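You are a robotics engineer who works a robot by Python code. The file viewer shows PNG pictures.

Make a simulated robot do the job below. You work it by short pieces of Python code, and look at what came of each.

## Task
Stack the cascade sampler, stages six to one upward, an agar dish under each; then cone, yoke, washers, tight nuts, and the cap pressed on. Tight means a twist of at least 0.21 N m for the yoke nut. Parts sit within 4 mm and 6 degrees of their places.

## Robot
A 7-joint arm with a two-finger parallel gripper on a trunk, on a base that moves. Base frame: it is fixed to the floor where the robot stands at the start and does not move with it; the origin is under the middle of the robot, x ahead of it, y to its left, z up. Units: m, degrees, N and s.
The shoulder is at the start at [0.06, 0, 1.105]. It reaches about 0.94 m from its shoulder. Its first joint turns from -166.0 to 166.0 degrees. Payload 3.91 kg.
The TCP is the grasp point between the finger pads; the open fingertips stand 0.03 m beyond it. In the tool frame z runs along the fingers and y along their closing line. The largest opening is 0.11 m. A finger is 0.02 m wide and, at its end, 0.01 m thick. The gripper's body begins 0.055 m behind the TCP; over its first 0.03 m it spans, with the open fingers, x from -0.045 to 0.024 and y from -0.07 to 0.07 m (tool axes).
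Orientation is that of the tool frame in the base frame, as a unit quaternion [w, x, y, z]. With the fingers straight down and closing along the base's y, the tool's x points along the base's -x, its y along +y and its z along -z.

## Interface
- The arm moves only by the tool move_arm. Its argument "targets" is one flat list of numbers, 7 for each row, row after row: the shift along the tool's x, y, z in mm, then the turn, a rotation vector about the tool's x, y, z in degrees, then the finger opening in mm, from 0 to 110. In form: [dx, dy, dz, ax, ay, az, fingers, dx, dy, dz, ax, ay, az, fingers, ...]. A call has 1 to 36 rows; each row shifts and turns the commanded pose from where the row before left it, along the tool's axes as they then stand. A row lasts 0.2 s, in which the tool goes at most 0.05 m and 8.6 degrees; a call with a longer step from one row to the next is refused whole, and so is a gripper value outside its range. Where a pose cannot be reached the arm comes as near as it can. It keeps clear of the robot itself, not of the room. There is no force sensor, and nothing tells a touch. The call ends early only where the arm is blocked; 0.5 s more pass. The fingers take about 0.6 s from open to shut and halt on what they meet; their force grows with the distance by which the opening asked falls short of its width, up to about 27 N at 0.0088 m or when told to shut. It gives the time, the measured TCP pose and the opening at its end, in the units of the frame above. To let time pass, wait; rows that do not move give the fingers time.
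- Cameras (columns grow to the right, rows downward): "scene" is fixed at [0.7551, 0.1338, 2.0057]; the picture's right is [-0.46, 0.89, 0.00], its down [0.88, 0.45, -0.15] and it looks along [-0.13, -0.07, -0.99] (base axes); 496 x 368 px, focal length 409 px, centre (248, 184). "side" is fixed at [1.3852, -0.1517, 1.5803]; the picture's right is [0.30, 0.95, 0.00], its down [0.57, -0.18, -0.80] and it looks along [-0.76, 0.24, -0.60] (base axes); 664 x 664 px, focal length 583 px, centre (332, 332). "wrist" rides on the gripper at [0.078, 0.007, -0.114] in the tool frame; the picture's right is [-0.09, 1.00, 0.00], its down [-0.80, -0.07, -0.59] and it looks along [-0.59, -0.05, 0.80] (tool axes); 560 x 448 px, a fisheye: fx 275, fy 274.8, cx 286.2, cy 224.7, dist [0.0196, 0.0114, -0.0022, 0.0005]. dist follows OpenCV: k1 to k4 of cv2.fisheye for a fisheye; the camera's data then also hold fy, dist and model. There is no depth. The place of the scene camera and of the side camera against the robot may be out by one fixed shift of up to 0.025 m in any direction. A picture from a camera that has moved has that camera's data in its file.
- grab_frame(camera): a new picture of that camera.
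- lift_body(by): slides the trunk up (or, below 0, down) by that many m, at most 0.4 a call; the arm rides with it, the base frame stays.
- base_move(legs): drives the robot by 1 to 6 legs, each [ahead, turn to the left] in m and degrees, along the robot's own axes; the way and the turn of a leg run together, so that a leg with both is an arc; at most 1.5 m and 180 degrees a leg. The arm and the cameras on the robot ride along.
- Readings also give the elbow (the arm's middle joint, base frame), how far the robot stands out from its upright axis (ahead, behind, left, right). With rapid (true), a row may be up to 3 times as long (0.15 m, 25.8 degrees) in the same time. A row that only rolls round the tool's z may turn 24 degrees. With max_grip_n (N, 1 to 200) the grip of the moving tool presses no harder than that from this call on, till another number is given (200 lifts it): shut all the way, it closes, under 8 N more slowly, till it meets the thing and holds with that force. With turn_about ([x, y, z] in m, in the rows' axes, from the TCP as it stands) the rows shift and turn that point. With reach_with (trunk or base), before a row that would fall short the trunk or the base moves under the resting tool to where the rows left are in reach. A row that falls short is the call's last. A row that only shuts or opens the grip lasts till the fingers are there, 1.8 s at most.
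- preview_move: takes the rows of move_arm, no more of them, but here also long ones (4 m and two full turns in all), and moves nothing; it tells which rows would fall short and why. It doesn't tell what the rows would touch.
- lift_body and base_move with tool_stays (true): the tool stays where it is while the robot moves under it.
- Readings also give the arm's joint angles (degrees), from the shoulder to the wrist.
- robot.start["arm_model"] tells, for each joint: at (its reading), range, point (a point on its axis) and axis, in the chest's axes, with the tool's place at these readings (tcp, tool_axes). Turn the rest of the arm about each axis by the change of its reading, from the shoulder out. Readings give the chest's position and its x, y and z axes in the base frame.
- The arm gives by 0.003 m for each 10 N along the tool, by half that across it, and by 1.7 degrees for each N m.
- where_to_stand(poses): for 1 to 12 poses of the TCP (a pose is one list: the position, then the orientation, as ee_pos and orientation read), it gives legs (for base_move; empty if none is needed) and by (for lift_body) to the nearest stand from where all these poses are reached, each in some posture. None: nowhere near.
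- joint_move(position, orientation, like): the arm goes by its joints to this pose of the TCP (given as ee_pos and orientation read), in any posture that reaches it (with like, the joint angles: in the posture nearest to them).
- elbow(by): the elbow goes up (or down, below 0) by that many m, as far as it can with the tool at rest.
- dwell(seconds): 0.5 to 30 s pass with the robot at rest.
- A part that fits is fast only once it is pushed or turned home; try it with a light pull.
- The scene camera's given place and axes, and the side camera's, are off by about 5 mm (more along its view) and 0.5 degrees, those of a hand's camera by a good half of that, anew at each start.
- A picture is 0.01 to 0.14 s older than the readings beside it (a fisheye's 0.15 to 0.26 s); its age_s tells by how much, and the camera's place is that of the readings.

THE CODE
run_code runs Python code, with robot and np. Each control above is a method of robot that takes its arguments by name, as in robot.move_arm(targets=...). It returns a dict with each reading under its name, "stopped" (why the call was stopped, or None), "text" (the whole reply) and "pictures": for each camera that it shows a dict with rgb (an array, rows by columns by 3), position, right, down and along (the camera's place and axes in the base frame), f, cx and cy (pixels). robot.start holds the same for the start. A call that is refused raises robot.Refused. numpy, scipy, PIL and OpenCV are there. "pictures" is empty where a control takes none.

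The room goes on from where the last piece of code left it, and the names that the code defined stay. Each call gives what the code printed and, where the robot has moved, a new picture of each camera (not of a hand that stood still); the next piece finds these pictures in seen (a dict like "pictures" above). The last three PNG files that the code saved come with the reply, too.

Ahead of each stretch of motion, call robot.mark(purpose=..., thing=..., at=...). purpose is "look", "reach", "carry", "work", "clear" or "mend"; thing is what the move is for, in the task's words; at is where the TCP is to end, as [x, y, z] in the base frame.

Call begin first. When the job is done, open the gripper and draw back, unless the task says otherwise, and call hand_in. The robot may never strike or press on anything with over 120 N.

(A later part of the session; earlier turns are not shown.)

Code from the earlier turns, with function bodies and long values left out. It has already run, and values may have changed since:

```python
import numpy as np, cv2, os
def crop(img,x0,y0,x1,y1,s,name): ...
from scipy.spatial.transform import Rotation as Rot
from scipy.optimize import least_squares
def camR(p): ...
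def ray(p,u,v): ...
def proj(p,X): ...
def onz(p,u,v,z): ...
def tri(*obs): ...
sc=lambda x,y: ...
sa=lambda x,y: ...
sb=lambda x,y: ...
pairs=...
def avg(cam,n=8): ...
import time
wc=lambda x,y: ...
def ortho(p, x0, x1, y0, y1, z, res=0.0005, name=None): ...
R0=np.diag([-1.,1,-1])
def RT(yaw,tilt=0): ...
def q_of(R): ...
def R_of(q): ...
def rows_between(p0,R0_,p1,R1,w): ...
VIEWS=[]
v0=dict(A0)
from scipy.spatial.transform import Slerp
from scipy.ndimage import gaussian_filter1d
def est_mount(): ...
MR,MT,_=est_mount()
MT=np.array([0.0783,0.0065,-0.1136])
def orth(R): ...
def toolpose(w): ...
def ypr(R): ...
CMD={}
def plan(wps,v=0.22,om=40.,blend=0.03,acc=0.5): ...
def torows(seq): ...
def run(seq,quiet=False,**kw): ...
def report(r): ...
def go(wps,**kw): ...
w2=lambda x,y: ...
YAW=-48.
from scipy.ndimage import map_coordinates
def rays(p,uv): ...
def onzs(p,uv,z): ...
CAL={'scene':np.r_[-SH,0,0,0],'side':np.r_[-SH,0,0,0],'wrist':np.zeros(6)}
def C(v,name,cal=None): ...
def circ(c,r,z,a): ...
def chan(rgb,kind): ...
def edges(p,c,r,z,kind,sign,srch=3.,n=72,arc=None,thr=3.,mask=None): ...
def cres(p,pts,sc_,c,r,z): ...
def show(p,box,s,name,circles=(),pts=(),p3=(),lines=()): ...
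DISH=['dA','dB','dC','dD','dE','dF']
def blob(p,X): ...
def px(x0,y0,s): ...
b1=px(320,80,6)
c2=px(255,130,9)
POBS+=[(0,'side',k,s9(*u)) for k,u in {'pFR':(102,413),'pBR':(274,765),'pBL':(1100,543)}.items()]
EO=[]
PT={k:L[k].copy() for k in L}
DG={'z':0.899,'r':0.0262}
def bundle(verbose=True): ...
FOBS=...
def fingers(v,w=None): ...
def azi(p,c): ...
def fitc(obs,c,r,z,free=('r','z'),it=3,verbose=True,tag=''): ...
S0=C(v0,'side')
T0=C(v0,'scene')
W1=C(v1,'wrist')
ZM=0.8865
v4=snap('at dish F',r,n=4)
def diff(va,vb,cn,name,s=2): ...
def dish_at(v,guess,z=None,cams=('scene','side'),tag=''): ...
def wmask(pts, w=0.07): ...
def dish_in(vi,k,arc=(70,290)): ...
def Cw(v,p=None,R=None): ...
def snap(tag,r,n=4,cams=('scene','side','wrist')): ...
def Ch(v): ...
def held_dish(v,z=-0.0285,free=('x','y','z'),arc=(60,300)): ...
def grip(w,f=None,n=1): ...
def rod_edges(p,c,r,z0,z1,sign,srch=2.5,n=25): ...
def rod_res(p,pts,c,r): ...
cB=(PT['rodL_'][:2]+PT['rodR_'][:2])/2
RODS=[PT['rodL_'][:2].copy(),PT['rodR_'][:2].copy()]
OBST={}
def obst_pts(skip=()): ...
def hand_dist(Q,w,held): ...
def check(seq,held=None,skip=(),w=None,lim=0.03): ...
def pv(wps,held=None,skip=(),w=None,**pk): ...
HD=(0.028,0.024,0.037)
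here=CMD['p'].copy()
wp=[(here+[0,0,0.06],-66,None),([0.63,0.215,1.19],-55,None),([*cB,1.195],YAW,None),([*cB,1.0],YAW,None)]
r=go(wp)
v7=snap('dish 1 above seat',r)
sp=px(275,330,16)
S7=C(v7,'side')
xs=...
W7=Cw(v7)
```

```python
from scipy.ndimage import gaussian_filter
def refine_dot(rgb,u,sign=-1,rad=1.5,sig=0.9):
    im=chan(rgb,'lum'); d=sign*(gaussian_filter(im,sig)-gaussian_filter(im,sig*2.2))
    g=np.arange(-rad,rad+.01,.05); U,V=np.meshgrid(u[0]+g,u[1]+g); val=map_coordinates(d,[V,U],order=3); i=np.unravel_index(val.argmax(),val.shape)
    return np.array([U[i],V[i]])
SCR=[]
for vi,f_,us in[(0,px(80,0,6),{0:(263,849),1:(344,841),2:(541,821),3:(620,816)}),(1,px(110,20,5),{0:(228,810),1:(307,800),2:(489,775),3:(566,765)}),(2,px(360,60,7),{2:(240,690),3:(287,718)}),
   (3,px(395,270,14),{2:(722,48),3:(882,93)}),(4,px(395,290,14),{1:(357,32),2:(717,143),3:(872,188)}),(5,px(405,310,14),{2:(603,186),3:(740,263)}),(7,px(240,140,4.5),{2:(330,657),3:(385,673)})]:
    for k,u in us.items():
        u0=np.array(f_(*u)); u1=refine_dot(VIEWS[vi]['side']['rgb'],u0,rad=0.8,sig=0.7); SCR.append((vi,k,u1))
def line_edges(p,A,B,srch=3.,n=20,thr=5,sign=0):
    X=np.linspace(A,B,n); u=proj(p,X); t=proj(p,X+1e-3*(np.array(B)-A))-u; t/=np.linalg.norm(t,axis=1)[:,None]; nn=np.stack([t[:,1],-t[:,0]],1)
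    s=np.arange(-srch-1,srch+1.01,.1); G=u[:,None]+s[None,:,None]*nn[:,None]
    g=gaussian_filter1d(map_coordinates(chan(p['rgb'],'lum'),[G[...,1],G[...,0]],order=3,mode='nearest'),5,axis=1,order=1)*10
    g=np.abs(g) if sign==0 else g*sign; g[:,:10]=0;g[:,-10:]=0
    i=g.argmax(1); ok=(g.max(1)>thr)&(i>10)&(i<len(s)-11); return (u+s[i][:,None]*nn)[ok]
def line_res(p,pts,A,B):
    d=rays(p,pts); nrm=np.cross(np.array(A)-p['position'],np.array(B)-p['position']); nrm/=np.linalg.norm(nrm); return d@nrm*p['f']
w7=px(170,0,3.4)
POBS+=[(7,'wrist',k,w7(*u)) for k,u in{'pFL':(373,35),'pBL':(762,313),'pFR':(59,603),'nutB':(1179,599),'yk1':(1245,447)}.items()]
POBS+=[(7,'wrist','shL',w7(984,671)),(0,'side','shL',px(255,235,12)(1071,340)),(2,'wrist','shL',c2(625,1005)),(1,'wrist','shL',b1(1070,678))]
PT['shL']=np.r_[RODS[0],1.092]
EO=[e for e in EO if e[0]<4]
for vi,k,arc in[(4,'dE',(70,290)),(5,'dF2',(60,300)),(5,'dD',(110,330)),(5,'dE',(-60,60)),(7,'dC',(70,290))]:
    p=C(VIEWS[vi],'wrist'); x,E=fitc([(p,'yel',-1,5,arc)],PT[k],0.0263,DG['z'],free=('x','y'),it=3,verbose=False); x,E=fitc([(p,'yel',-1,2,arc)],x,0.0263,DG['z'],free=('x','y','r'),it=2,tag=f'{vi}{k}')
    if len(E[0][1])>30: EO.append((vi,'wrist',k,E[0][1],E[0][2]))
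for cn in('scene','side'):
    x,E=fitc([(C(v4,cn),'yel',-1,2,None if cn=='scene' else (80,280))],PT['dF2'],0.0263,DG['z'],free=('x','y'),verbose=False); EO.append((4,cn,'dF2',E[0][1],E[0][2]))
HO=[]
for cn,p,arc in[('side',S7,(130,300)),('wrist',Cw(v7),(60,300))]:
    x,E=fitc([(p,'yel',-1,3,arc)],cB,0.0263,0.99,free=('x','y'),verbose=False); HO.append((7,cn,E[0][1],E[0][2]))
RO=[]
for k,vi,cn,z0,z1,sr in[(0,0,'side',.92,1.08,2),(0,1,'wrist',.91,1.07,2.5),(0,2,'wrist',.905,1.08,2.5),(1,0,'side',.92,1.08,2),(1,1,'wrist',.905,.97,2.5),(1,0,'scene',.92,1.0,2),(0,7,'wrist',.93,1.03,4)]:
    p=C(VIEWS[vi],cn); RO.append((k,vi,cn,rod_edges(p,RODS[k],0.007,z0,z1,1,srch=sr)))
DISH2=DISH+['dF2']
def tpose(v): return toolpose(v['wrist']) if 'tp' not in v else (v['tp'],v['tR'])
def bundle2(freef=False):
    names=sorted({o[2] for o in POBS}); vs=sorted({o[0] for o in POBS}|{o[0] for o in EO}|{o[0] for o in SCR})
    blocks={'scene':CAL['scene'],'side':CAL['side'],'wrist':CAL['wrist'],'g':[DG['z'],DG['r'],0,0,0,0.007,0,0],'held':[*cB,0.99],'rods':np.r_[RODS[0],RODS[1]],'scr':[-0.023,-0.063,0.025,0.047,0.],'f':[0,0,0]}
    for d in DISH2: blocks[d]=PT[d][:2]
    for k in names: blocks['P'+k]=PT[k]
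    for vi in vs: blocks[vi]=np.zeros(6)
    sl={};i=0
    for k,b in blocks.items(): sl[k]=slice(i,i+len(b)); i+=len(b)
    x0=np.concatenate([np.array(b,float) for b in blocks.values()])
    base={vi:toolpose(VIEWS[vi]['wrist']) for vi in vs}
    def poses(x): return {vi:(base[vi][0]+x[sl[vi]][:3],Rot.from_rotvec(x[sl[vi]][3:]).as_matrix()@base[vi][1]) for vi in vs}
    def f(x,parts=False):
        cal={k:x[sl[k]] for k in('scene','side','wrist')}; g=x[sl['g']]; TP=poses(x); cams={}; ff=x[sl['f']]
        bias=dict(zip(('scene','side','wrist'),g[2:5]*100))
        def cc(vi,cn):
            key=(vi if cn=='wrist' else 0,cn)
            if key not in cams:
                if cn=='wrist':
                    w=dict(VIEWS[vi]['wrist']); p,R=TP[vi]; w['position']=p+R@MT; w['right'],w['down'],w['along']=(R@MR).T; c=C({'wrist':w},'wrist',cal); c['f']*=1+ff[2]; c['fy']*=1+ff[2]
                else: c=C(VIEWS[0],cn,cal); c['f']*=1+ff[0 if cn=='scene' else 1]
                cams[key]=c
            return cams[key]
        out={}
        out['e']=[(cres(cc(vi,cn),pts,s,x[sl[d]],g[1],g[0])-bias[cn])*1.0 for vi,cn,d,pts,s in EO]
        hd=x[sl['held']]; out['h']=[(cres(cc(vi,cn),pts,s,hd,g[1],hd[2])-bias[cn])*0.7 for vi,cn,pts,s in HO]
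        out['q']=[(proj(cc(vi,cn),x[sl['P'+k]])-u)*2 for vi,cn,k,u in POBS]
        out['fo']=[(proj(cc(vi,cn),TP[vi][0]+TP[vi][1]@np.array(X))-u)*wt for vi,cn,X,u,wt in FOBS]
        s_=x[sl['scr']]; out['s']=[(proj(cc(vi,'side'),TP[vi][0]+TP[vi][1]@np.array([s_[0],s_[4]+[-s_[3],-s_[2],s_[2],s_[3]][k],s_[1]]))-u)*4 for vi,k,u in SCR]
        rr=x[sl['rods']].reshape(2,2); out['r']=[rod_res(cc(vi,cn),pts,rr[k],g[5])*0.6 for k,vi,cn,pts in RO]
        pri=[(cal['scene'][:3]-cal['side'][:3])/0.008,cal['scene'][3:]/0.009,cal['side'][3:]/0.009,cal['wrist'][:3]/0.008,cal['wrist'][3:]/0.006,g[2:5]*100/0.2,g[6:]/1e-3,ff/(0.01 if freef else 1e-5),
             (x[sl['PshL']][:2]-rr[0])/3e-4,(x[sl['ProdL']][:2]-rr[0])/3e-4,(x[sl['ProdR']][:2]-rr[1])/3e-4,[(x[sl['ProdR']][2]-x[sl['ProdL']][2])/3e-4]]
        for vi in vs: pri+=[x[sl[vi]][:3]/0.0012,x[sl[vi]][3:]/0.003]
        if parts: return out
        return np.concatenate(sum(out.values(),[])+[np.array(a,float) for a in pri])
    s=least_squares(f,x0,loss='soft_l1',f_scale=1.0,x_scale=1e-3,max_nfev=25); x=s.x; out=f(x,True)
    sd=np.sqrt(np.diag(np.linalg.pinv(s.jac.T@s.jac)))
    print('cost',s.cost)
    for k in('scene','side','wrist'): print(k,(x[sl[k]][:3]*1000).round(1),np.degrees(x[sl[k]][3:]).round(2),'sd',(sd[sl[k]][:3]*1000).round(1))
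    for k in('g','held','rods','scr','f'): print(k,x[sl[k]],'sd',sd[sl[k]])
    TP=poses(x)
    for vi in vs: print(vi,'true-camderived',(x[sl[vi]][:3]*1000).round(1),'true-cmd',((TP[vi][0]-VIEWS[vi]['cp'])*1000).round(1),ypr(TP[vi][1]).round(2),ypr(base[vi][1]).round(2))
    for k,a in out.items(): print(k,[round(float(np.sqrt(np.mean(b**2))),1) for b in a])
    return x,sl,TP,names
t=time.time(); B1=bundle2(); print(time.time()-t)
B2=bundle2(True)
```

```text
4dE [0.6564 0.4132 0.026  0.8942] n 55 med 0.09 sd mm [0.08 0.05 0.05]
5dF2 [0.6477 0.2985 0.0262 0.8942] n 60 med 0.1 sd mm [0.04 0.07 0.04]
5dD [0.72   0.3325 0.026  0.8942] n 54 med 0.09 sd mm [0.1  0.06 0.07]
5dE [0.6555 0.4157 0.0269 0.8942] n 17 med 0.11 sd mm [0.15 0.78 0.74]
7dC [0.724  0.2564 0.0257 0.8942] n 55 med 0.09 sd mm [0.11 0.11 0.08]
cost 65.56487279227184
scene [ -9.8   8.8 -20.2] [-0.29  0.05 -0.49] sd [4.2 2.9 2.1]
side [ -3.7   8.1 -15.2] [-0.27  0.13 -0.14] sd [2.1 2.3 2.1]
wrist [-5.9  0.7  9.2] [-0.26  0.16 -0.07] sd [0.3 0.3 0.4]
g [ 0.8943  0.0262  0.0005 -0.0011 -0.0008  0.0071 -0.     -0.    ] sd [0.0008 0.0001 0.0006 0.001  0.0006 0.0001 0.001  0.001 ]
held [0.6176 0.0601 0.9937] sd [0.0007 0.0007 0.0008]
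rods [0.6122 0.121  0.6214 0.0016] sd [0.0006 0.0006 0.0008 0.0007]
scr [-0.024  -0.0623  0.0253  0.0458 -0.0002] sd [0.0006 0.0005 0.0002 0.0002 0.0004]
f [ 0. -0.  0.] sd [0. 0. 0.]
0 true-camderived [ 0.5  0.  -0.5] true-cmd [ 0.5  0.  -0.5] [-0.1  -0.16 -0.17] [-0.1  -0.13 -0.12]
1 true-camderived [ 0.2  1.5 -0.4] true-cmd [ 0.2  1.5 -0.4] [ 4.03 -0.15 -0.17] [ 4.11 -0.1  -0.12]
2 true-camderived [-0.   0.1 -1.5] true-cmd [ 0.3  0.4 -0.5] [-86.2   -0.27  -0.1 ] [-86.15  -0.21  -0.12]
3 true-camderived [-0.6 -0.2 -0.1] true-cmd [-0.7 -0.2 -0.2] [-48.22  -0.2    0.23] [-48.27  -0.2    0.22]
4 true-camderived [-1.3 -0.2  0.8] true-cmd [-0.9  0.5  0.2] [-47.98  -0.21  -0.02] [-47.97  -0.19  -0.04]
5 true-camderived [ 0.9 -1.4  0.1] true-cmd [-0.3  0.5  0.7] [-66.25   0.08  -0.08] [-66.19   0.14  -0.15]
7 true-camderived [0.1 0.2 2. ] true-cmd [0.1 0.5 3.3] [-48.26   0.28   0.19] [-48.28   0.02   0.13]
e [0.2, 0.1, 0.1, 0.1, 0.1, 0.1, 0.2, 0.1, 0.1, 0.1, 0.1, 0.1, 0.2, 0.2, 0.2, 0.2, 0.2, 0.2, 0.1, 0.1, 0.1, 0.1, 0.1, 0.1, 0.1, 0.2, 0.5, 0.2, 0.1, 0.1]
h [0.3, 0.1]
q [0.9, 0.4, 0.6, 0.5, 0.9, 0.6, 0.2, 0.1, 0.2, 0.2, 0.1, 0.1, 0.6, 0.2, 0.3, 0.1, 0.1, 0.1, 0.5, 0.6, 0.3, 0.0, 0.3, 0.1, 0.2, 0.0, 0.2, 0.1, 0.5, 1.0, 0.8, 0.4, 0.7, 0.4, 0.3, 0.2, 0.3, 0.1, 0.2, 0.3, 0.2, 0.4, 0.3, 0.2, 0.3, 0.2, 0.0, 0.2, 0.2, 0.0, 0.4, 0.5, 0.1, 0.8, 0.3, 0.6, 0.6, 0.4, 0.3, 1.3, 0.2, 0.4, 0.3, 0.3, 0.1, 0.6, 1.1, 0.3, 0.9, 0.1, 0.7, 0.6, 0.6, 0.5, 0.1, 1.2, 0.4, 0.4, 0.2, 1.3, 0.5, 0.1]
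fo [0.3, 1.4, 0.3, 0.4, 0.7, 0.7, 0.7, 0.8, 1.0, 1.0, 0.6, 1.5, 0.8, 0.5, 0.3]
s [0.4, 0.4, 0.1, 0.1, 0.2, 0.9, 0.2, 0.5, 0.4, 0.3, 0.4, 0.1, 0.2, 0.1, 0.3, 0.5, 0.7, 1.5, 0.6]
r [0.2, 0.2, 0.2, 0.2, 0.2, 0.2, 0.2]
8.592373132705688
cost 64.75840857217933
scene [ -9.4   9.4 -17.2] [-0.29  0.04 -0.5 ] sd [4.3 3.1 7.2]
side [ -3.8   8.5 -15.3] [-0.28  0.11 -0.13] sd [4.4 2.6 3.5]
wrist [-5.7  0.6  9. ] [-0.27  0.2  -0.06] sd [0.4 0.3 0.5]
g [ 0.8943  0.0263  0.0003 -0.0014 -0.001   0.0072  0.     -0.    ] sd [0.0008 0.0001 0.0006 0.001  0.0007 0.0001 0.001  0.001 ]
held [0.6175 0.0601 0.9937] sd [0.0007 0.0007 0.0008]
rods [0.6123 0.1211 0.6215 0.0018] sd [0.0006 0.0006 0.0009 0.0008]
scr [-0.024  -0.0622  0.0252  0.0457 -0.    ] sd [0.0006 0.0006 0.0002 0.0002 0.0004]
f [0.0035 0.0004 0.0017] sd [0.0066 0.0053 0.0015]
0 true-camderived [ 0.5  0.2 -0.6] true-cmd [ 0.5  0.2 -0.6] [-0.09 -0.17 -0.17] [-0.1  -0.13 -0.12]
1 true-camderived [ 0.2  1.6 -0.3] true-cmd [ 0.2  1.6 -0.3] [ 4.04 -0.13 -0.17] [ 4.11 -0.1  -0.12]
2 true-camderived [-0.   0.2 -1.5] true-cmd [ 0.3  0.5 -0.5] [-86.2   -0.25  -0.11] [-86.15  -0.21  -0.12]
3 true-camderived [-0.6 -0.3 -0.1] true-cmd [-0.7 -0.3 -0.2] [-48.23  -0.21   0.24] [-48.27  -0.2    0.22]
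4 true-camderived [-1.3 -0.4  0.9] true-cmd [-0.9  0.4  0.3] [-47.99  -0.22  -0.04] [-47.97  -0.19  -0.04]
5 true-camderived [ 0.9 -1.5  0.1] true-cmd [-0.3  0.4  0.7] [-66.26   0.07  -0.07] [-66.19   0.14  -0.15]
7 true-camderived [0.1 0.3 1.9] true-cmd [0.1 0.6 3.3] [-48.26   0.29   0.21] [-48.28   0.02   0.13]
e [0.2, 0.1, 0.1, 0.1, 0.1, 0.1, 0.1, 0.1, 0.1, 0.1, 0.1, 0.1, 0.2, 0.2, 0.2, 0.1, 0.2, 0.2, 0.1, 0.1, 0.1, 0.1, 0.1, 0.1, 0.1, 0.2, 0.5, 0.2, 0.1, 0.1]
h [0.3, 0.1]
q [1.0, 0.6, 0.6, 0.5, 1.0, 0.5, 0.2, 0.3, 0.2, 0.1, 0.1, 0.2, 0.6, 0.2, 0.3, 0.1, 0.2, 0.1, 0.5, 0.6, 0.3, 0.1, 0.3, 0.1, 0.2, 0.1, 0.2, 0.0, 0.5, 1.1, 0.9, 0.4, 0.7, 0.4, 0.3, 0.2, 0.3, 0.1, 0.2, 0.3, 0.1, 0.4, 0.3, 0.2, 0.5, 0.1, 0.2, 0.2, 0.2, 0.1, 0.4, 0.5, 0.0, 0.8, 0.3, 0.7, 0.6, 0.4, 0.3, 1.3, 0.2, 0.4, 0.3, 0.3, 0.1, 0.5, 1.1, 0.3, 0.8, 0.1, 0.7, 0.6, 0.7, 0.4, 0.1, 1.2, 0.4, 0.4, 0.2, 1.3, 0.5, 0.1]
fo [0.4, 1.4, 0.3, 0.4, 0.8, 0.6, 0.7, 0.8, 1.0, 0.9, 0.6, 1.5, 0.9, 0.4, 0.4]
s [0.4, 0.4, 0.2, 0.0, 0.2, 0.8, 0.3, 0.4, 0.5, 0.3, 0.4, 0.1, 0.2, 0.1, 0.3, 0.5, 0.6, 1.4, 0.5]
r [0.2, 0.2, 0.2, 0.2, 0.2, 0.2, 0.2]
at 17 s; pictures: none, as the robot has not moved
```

```python
def adopt(B):
    global RODS,cB,SCRP,S0,T0,RR
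    x,sl,TP,names=B
    for k in('scene','side','wrist'): CAL[k]=x[sl[k]].copy()
    g=x[sl['g']]; DG['z'],DG['r']=g[0],g[1]; RR=g[5]
    for d in DISH2: PT[d]=np.r_[x[sl[d]],g[0]]
    for k in names: PT[k]=x[sl['P'+k]].copy()
    RODS=list(x[sl['rods']].reshape(2,2)); cB=(RODS[0]+RODS[1])/2
    s_=x[sl['scr']]; SCRP=np.array([[s_[0],s_[4]+y,s_[1]] for y in(-s_[3],-s_[2],s_[2],s_[3])])
    for vi,(p,R) in TP.items(): VIEWS[vi]['tp'],VIEWS[vi]['tR']=p,R
    S0=C(v0,'side');T0=C(v0,'scene')
adopt(B1); print(cB,PT['shL'],PT['rodL'],{k:PT[k] for k in('s1','s2','s3','s4','s5','s6','matFL','matFR','matBR')})
def Ct(v): return Cw(v,*tpose(v))
def hand_mask(v,held=None):
    """1 where the hand or what it holds hides the room in the wrist picture"""
    m=np.zeros((448,560),np.uint8); c=Ch(v); h=v['w']/2
    cv2.fillPoly(m,[np.array([(96,264),(470,244),(500,295),(540,390),(530,448),(40,448),(44,390),(75,310)])],1)
    def hull(X): cv2.fillConvexPoly(m,cv2.convexHull(np.round(proj(c,np.array(X))).astype(np.int32)),1)
    for s in(-1,1):
        hull([[a,s*(h+b),z] for a in(-.011,.011) for b in(-.001,.011) for z in(-.031,0.0)])
        hull([[a,s*(h+b),z] for a in(-.014,.014) for b in(-.001,.016) for z in(-.008,0.05)])
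    if held is not None:
        a=np.linspace(0,6.28,40); hull(np.vstack([circ((0,0),held[0]+.002,-held[1],a),circ((0,0),held[0]+.002,-held[2],a)]))
    return cv2.dilate(m,np.ones((7,7),np.uint8))
def free(m,pts):
    if len(pts)==0: return np.zeros(0,bool)
    ij=np.round(pts).astype(int); ok=(ij[:,0]>3)&(ij[:,0]<556)&(ij[:,1]>3)&(ij[:,1]<444)&(np.hypot(ij[:,0]-286,ij[:,1]-224)<300)
    out=np.zeros(len(pts),bool); out[ok]=m[ij[ok,1],ij[ok,0]]==0; return out
def localise(v,held=None,rods=(0,),dishes=(),screws=(2,3),zlow=0.93,plot=None,verbose=True):
    p0_,R0_=toolpose(v['wrist']); pc=(p0_+v['cp'])/2; x=np.zeros(6); m=hand_mask(v,held); Sd=C(v,'side')
    def pose(x): return pc+x[:3],Rot.from_rotvec(x[3:]).as_matrix()@R0_
    for it,sr in enumerate((10,4,2.5,2)):
        p,R=pose(x); W=Cw(v,p,R); ER=[];ED=[];ES=[]
        for k in rods:
            z1=min(1.085,W['position'][2]-0.035)
            e=rod_edges(W,RODS[k],RR,zlow,z1,1,srch=sr if k==0 else min(sr,3),n=40); e=e[free(m,e)]
            if len(e): ER.append((k,e))
        for d in dishes:
            a0=azi(W,PT[d]); pts,s,a=edges(W,PT[d],DG['r'],DG['z'],'yel',-1,min(sr,5),n=50,arc=(a0+70,a0+290),thr=8); ok=free(m,pts)
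            if ok.sum()>8: ED.append((d,pts[ok],s[ok]))
        for k in screws:
            u0=proj(Sd,p+R@SCRP[k]); ES.append((k,refine_dot(Sd['rgb'],u0,rad=2.0 if it==0 else 1.0,sig=0.7)))
        def f(x,parts=False):
            p,R=pose(x); W=Cw(v,p,R)
            o=[rod_res(W,e,RODS[k],RR)*0.7 for k,e in ER]+[(cres(W,pts,s,PT[d],DG['r'],DG['z'])+0.08)*0.7 for d,pts,s in ED]+[(proj(Sd,p+R@SCRP[k])-u)*4 for k,u in ES]
            if parts: return o
            return np.concatenate(o+[x[:3]/0.002,x[3:]/0.003])
        s_=least_squares(f,x,loss='cauchy' if it else 'soft_l1',f_scale=1.,x_scale=1e-3); x=s_.x
    v['tp'],v['tR']=pose(x); sd=np.sqrt(np.diag(np.linalg.pinv(s_.jac.T@s_.jac)))
    if verbose: print('true',v['tp'],ypr(v['tR']).round(2),'true-cmd',((v['tp']-v['cp'])*1000).round(1),'true-camder',((v['tp']-p0_)*1000).round(1),'sd',(sd[:3]*1000).round(1),'res',[(len(a),round(float(np.median(np.abs(a))),2)) for a in f(x,True)])
    if plot: show(Ct(v),(0,0,560,448),2.4,plot,pts=[e for k,e in ER]+[e[1] for e in ED])
    return v['tp'],v['tR']
print(v7['tp'])
localise(v7,HD); localise(v7,HD,dishes=('dC',),plot='a.png');
h=held_dish(v7); print('dish - seat',((v7['tp']+v7['tR']@R0@np.r_[h[:2],h[3]])-np.r_[cB,0])*1000)
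show(Ct(v7),(190,60,390,260),6,'b.png',circles=[(cB,0.041,0.9025),(cB,0.041,0.915),(cB,0.037,0.922),(cB,0.033,0.922)]);
X=np.array([onz(S0,*sp(*u),0.917) for u in[(372,376),(680,298),(765,490),(503,550)]]); print((X.mean(0)[:2]-cB)*1000)
```

```text
[0.6168 0.0613] [0.6122 0.1208 1.0905] [0.6123 0.121  1.1238] {'s1': array([0.616 , 0.2158, 0.9081]), 's2': array([ 0.7382, -0.3054,  0.9089]), 's3': array([0.7629, 0.4507, 0.9088]), 's4': array([0.8192, 0.0292, 0.9079]), 's5': array([ 0.6037, -0.0881,  0.9082]), 's6': array([0.5544, 0.4416, 0.909 ]), 'matFL': array([ 0.5618, -0.3815,  0.8852]), 'matFR': array([0.4941, 0.5318, 0.8847]), 'matBR': array([0.8486, 0.5599, 0.8827])}
[0.617  0.0611 1.0233]
true [0.6167 0.0612 1.0223] [-48.38   0.03   0.11] true-cmd [-0.1  0.6  2.3] true-camder [-0.2  0.3  0.9] sd [0.4 0.1 0.7] res [(79, 0.08), (2, 0.65), (2, 0.84)]
true [0.6172 0.0613 1.023 ] [-48.14   0.06   0.24] true-cmd [0.3 0.7 3. ] true-camder [0.3 0.3 1.6] sd [0.4 0.1 0.7] res [(80, 0.12), (50, 0.16), (2, 1.58), (2, 0.98)]
dish in hand [ 0.0015 -0.0004  0.0263 -0.0299] n 60 med 0.11 sd mm [0.15 0.04 0.19]
dish - seat [  1.1384  -1.354  993.0346]
[-0.0504  0.1263]
at 17 s; pictures: a.png, b.png
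```

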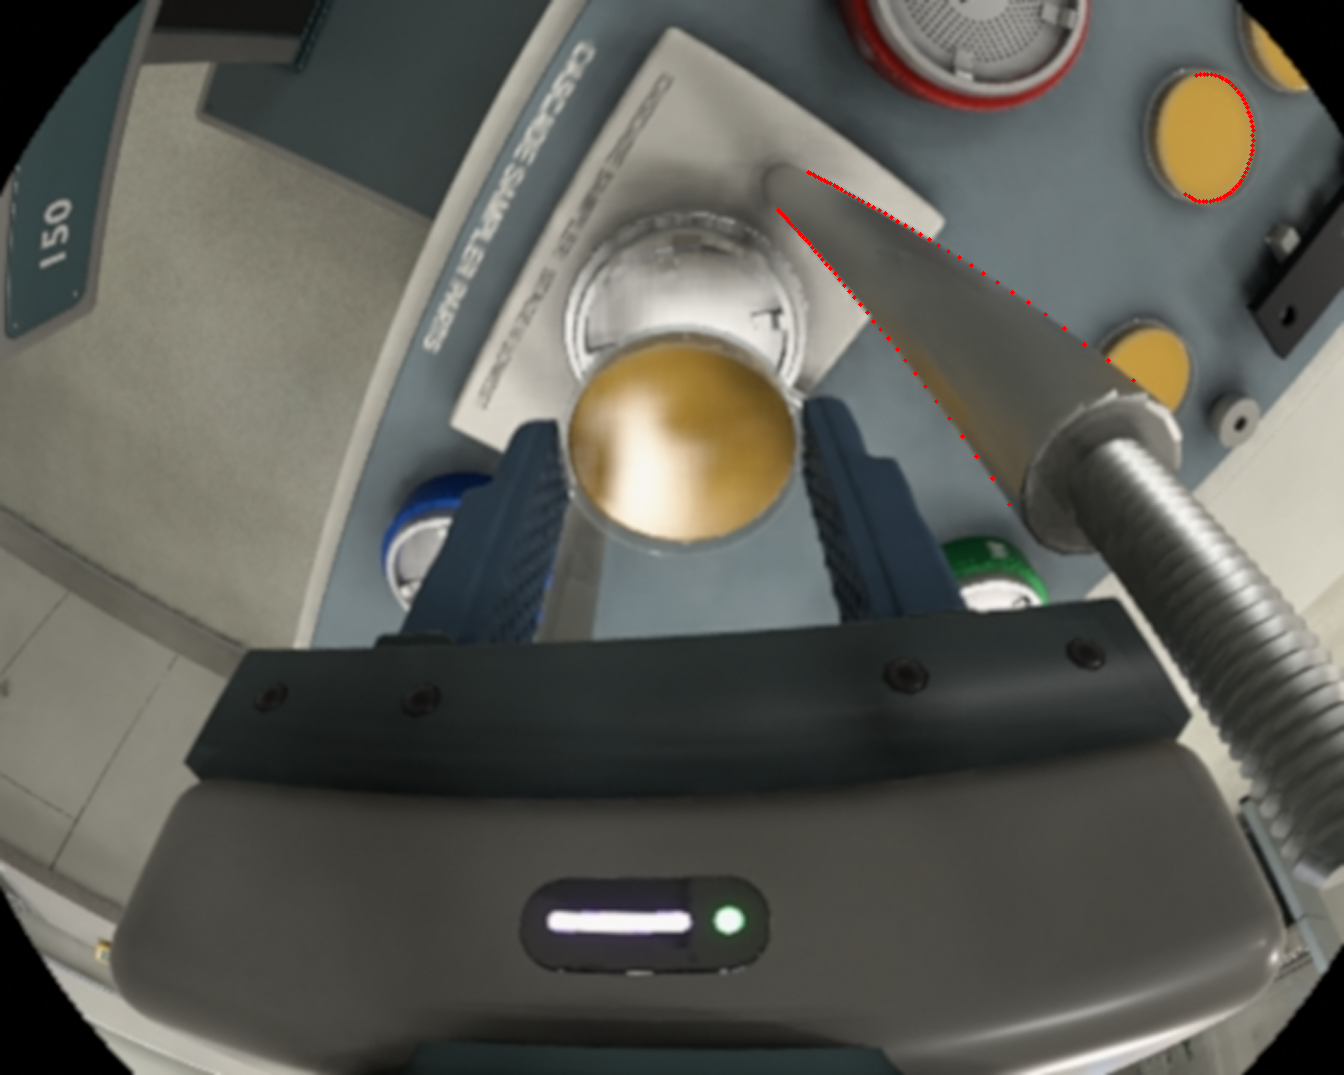

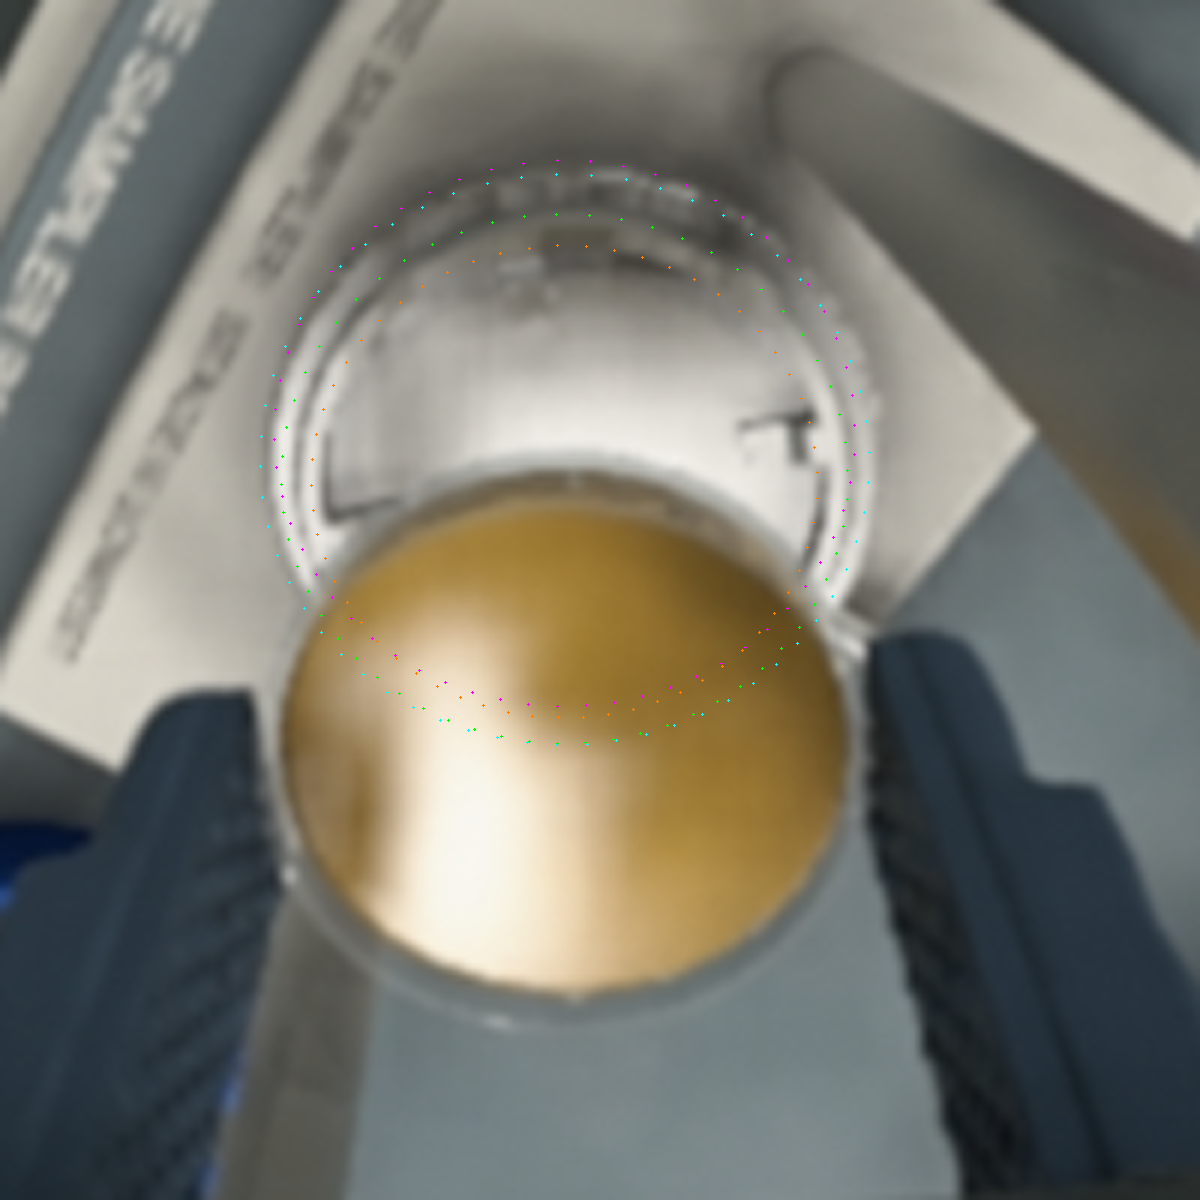

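```python
tgt=np.array([CMD['p'][0]-0.001,CMD['p'][1]+0.0013,0.9535])
r=go([(np.r_[tgt[:2],0.985],YAW,None),(tgt,YAW,None)],v=0.07,acc=0.5)
v8=snap('dish 1 seated',r)
localise(v8,HD,dishes=('dC',))
h=held_dish(v8); print('dish - seat',((v8['tp']+v8['tR']@R0@np.r_[h[:2],h[3]])-np.r_[cB,0])*1000)
show(Ct(v8),(190,80,390,280),6,'b.png',circles=[(cB,0.041,0.915),(cB,0.037,0.922),(cB,0.033,0.922)]);
show(C(v8,'side'),(275,320,347,390),14,'a.png',circles=[(cB,0.0262,0.925),(cB,0.028,0.9296)]);
```

```text
t 19.8 cmd [0.6159 0.0619 0.9535] [-48.   0.   0.] | cam-derived [0.616  0.0619 0.9558] [-48.31  -0.12   0.03] | read [0.6151, 0.0637, 0.955] w 0.0546 j [23.7, 25.3, 31.7, 127.5, -24.4, 32.9, 78.8] chest z 1.1058
true [0.6163 0.0621 0.9551] [-48.4   -0.12   0.03] true-cmd [0.4 0.2 1.6] true-camder [ 0.2  0.3 -0.6] sd [0.4 0.1 0.7] res [(79, 0.06), (2, 0.64), (2, 1.87)]
dish in hand [ 0.0017 -0.0005  0.0263 -0.03  ] n 60 med 0.1 sd mm [0.17 0.05 0.21]
dish - seat [  0.2406  -0.7693 925.1121]
at 20 s; pictures: scene, wrist, side, b.png, a.png
```

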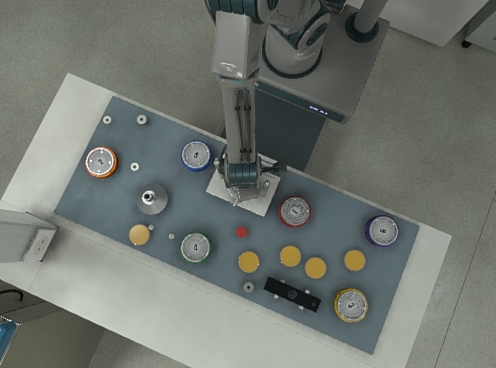

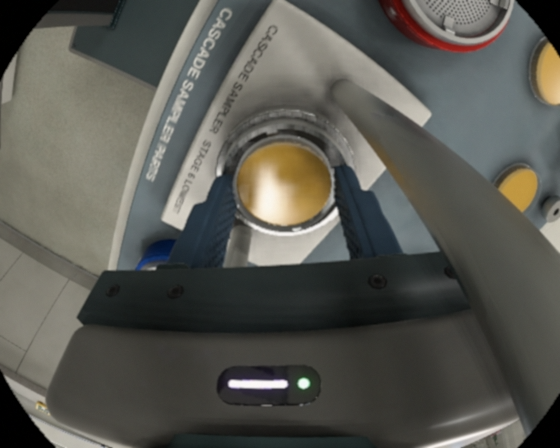

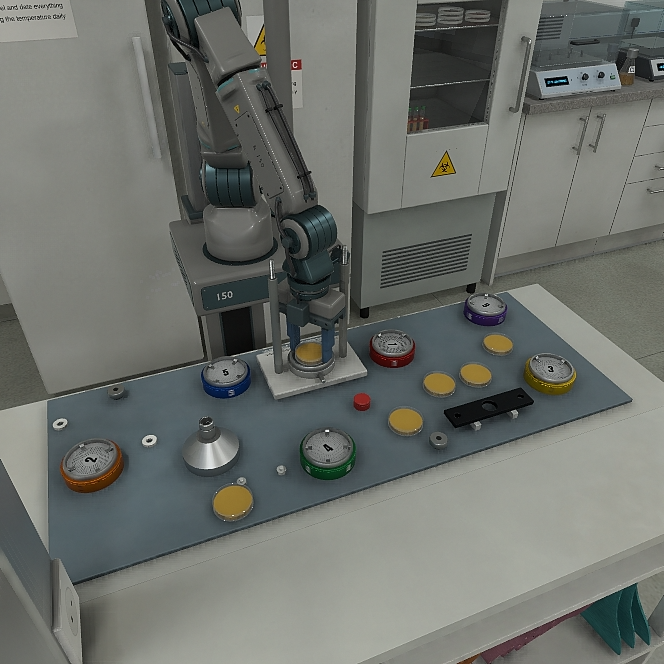

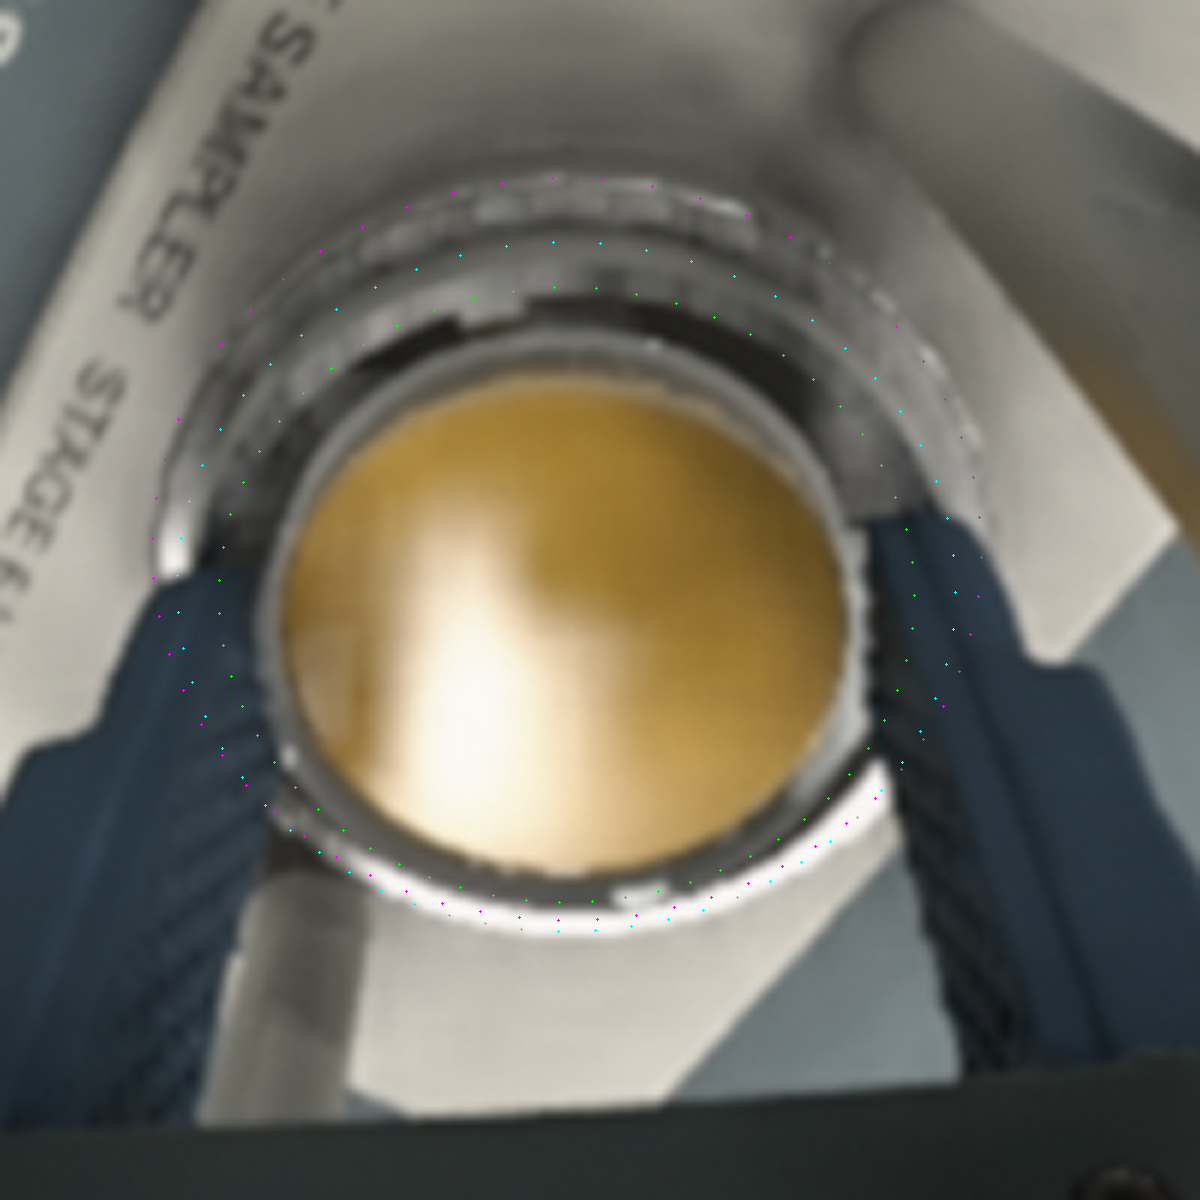

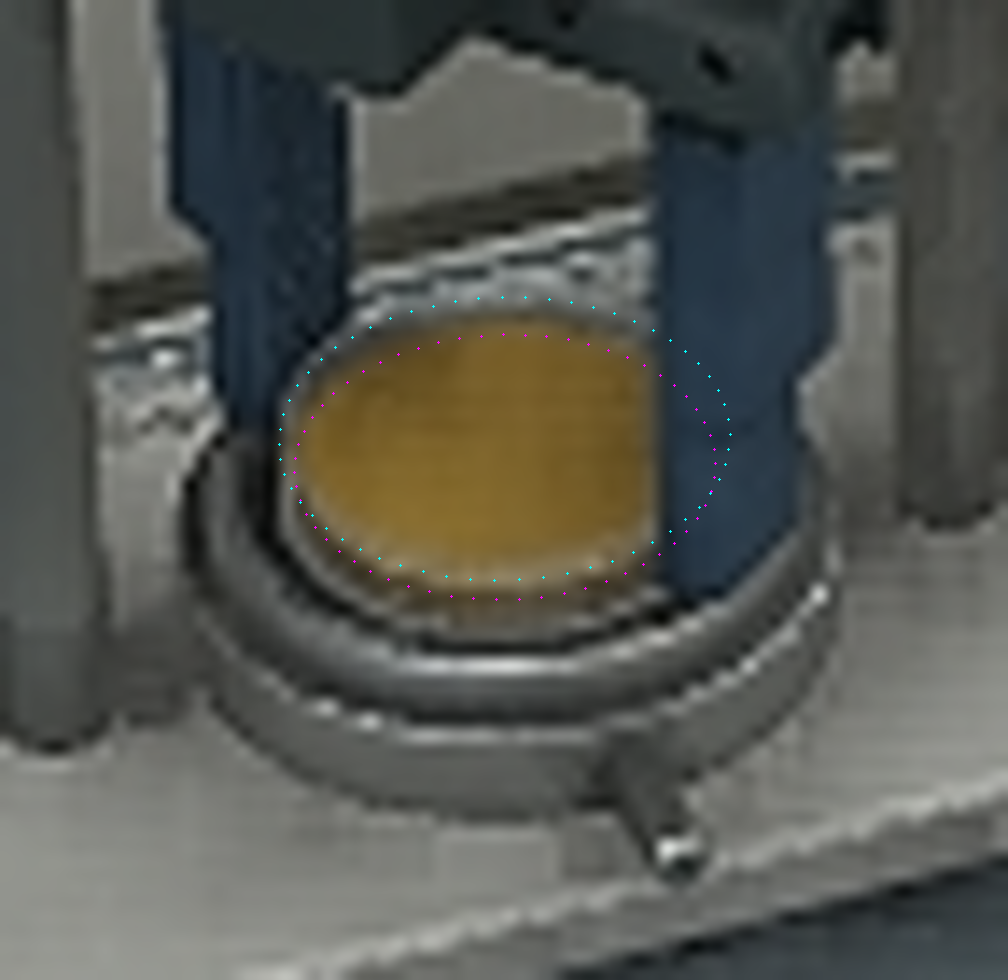

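```python
ZM=0.8862
def fit_multi(obs,c,it=3,tag='',verbose=True,shift_z=False):
    """several circles on one upright axis: obs = (camera, r, z, kind, sign, search, arcs[, mask])"""
    x=np.array([c[0],c[1],0.]); idx=[0,1,2] if shift_z else [0,1]
    for k in range(it):
        E=[]
        for o in obs:
            p,r_,z_,kind,sign,sr,arcs=o[:7]; a0=azi(p,x[:2])
            for arc in(arcs if isinstance(arcs,list) else [arcs]):
                pts,s,a=edges(p,x[:2],r_,z_+x[2],kind,sign,sr if k==0 else min(sr,2),n=max(int(abs(arc[1]-arc[0])/4),5),arc=(a0+arc[0],a0+arc[1]),thr=1.5)
                if len(o)>7 and len(pts): ok=free(o[7],pts); pts,s=pts[ok],s[ok]
                if len(pts): E.append((p,pts,s,r_,z_))
        def f(y,parts=False):
            xx=x.copy(); xx[idx]=y; o=[cres(p,pts,s,xx[:2],r_,z_+xx[2]) for p,pts,s,r_,z_ in E]
            return o if parts else np.concatenate(o)
        s_=least_squares(f,x[idx],loss='cauchy',f_scale=.4,x_scale=1e-3); x[idx]=s_.x
    if verbose: print(tag,x,'res',[(len(a),round(float(np.median(a)),2)) for a in f(x[idx],True)])
    return x
COL={'s1':(1,-.5,-.5),'s2':(1,0,-1),'s3':(.5,.5,-1),'s4':(-.5,1,-.5),'s5':(-.5,-.5,1),'s6':(.5,-1,.5)}
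for k in COL:
    x=fit_multi([(S0,0.0415,ZM,COL[k],-1,2,(-80,80)),(T0,0.0415,ZM,COL[k],-1,2,(-70,70)),(T0,0.0415,0.906,COL[k],-1,2,(110,250)),(S0,0.0415,0.906,COL[k],-1,2,[(95,125),(235,265)])],PT[k],tag=k+str(PT[k][:2]))
    PT[k+'c']=x[:2]
here=CMD['p'].copy()
robot.mark(purpose='carry',thing='agar dish',at=list(map(float,here-[0,0,0.0015])))
seq=[(here-[0,0,0.0015],CMD['R'],0.),(here-[0,0,0.0015],CMD['R'],0.)]
r=run(seq,quiet=True)
robot.mark(purpose='clear',thing='agar dish',at=[float(here[0]),float(here[1]),1.18])
r=grip(72)
v9=snap('dish 1 released',r)
localise(v9,HD)
h=held_dish(v9); print('dish - seat',((v9['tp']+v9['tR']@R0@np.r_[h[:2],h[3]])-np.r_[cB,0])*1000)
show(C(v9,'side'),(275,320,347,390),14,'a.png',circles=[(cB,0.0262,0.925),(cB,0.028,0.9296)]);
```

```text
s1[0.616  0.2158] [0.6151 0.216  0.    ] res [(40, -0.01), (35, 0.49), (35, 0.61), (7, 0.81), (7, 0.81)]
s2[ 0.7382 -0.3054] [ 0.7378 -0.3066  0.    ] res [(40, 0.11), (35, -0.92), (35, 0.63), (7, 1.27), (7, 0.05)]
s3[0.7629 0.4507] [0.7629 0.4525 0.    ] res [(40, 0.28), (35, -0.01), (35, 0.62), (7, 0.29), (7, 1.34)]
s4[0.8192 0.0292] [0.8192 0.0291 0.    ] res [(40, -0.1), (35, 0.2), (35, 1.0), (7, 0.89), (7, 0.91)]
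s5[ 0.6037 -0.0881] [ 0.6028 -0.0882  0.    ] res [(40, 0.05), (35, 0.0), (35, 0.7), (6, 1.19), (5, 0.51)]
s6[0.5544 0.4416] [0.5533 0.4447 0.    ] res [(40, 0.3), (35, 0.09), (34, 0.51), (6, 0.11), (5, 0.91)]
t 21.1 cmd [0.6159 0.0619 0.952 ] [-48.   0.   0.] | cam-derived [0.6153 0.061  0.9556] [-48.28  -0.11   0.38] | read [0.6139, 0.063, 0.954] w 0.0712 j [25.4, 25.6, 33.5, 127.9, -25.9, 32.7, 80.0] chest z 1.1058
true [0.6142 0.06   0.9552] [-48.19  -0.19   0.27] true-cmd [-1.7 -1.9  3.2] true-camder [-1.1 -0.9 -0.4] sd [0.4 0.1 0.5] res [(79, 0.09), (2, 0.64), (2, 0.97)]
dish in hand [ 0.001   0.0025  0.0263 -0.0293] n 60 med 0.11 sd mm [0.16 0.05 0.2 ]
dish - seat [  0.0268  -0.3038 925.9017]
at 21 s; pictures: scene, wrist, side, a.png
```

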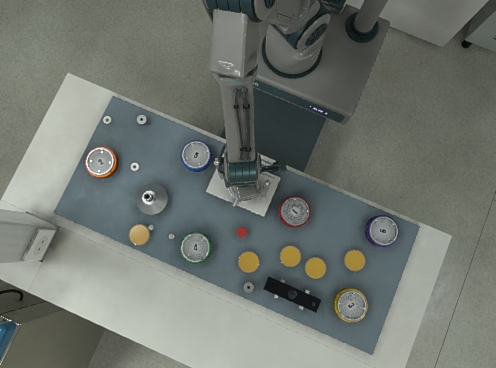

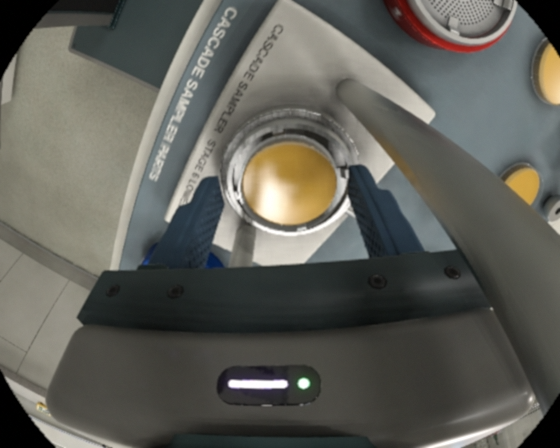

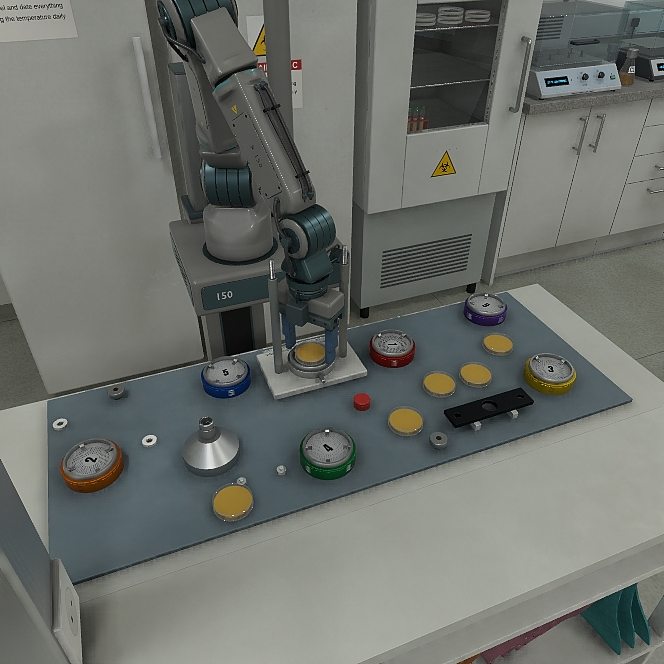

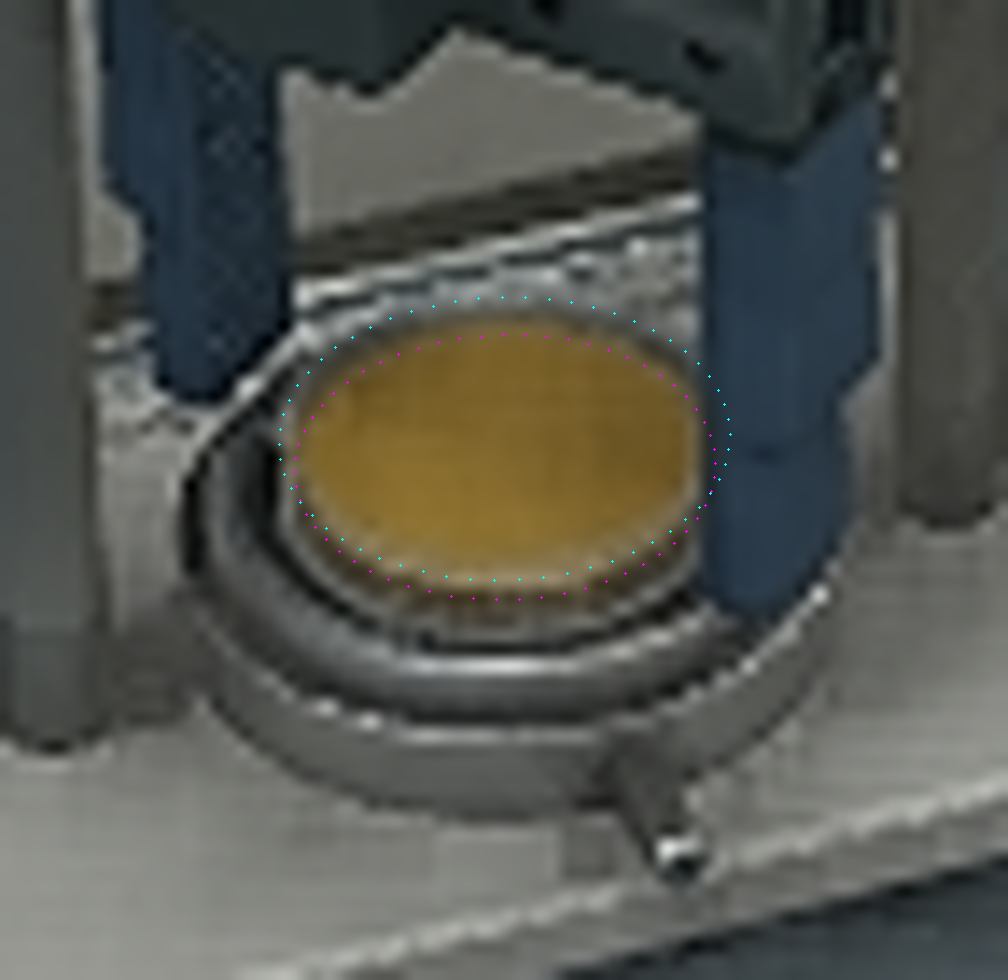

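```python
def setobst(k,c): OBST[k]=[(c[0],c[1])+o[2:] for o in OBST[k]]
OBST['stack']=[(*cB,0.042,0.9,0.915),(*cB,0.037,0.9,0.922),(*cB,0.028,0.9,0.931)]
ZT=1.195
def leave_then(target,yaw,w,side=1,ztop=ZT,w0=None,hover=0.07):
    here=CMD['p'].copy(); t=np.array(target,float); d=t[:2]-cB; dist=np.linalg.norm(d); u=d/dist
    out=cB+u*min(0.16,dist); y0=ypr(CMD['R'])[0]
    return [([here[0],here[1],ztop],y0,w0),([*out,ztop],y0+(yaw-y0)*0.5,w),([t[0],t[1],t[2]+hover],yaw,w),(t,yaw,w)]
t6=np.array([0.5540,0.4428,0.9245])
wp=leave_then(t6,YAW,100)
seq=plan(wp); check(seq); print(len(seq))
robot.mark(purpose='reach',thing='stage six',at=list(map(float,t6)))
r=run(seq)
v10=snap('at stage 6',r)
show(Ch(v10),(170,80,400,290),5,'b.png',circles=[((0,0),0.042,0.9062-0.9245),((0,0),0.037,0.9135-0.9245),((0,0),0.033,0.9135-0.9245),((0,0),0.042,ZM-0.9245)]);
xs=fitc([(C(v10,'side'),'yel',-1,2,(80,280)),(C(v10,'scene'),'yel',-1,2,None)],cB,0.0262,0.926,free=('x','y','z'),tag='dish 1 in seat')[0]; print((xs[:2]-cB)*1000)
show(C(v10,'side'),(275,320,347,390),14,'a.png',circles=[(xs,0.0262,xs[3])]);
```

```text
clearances mm: [(('rods', 'wrist'), np.float64(0.0), [0.616, 0.062, 0.956]), (('stack', 'fing'), np.float64(4.1), [0.616, 0.062, 0.956]), (('s6', 'fing'), np.float64(7.2), [0.554, 0.442, 0.944]), (('rods', 'body'), np.float64(11.9), [0.616, 0.062, 0.97]), (('rods', 'cam'), np.float64(15.5), [0.616, 0.062, 0.956]), (('rods', 'fing'), np.float64(25.8), [0.616, 0.062, 0.984])]
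21
t 25.7 cmd [0.554  0.4428 0.9245] [-48.   0.   0.] | cam-derived [0.555  0.4433 0.9233] [-48.19  -0.1    0.09] | read [0.5548, 0.4454, 0.9225] w 0.0994 j [-23.4, 47.7, 37.2, 97.0, -37.0, 48.1, 129.5] chest z 1.1057
dish 1 in seat [0.6154 0.0614 0.0262 0.9256] n 122 med 0.1 sd mm [0.17 0.1  0.2 ]
[-1.4389  0.1239]
at 26 s; pictures: scene, wrist, side, b.png, a.png
```

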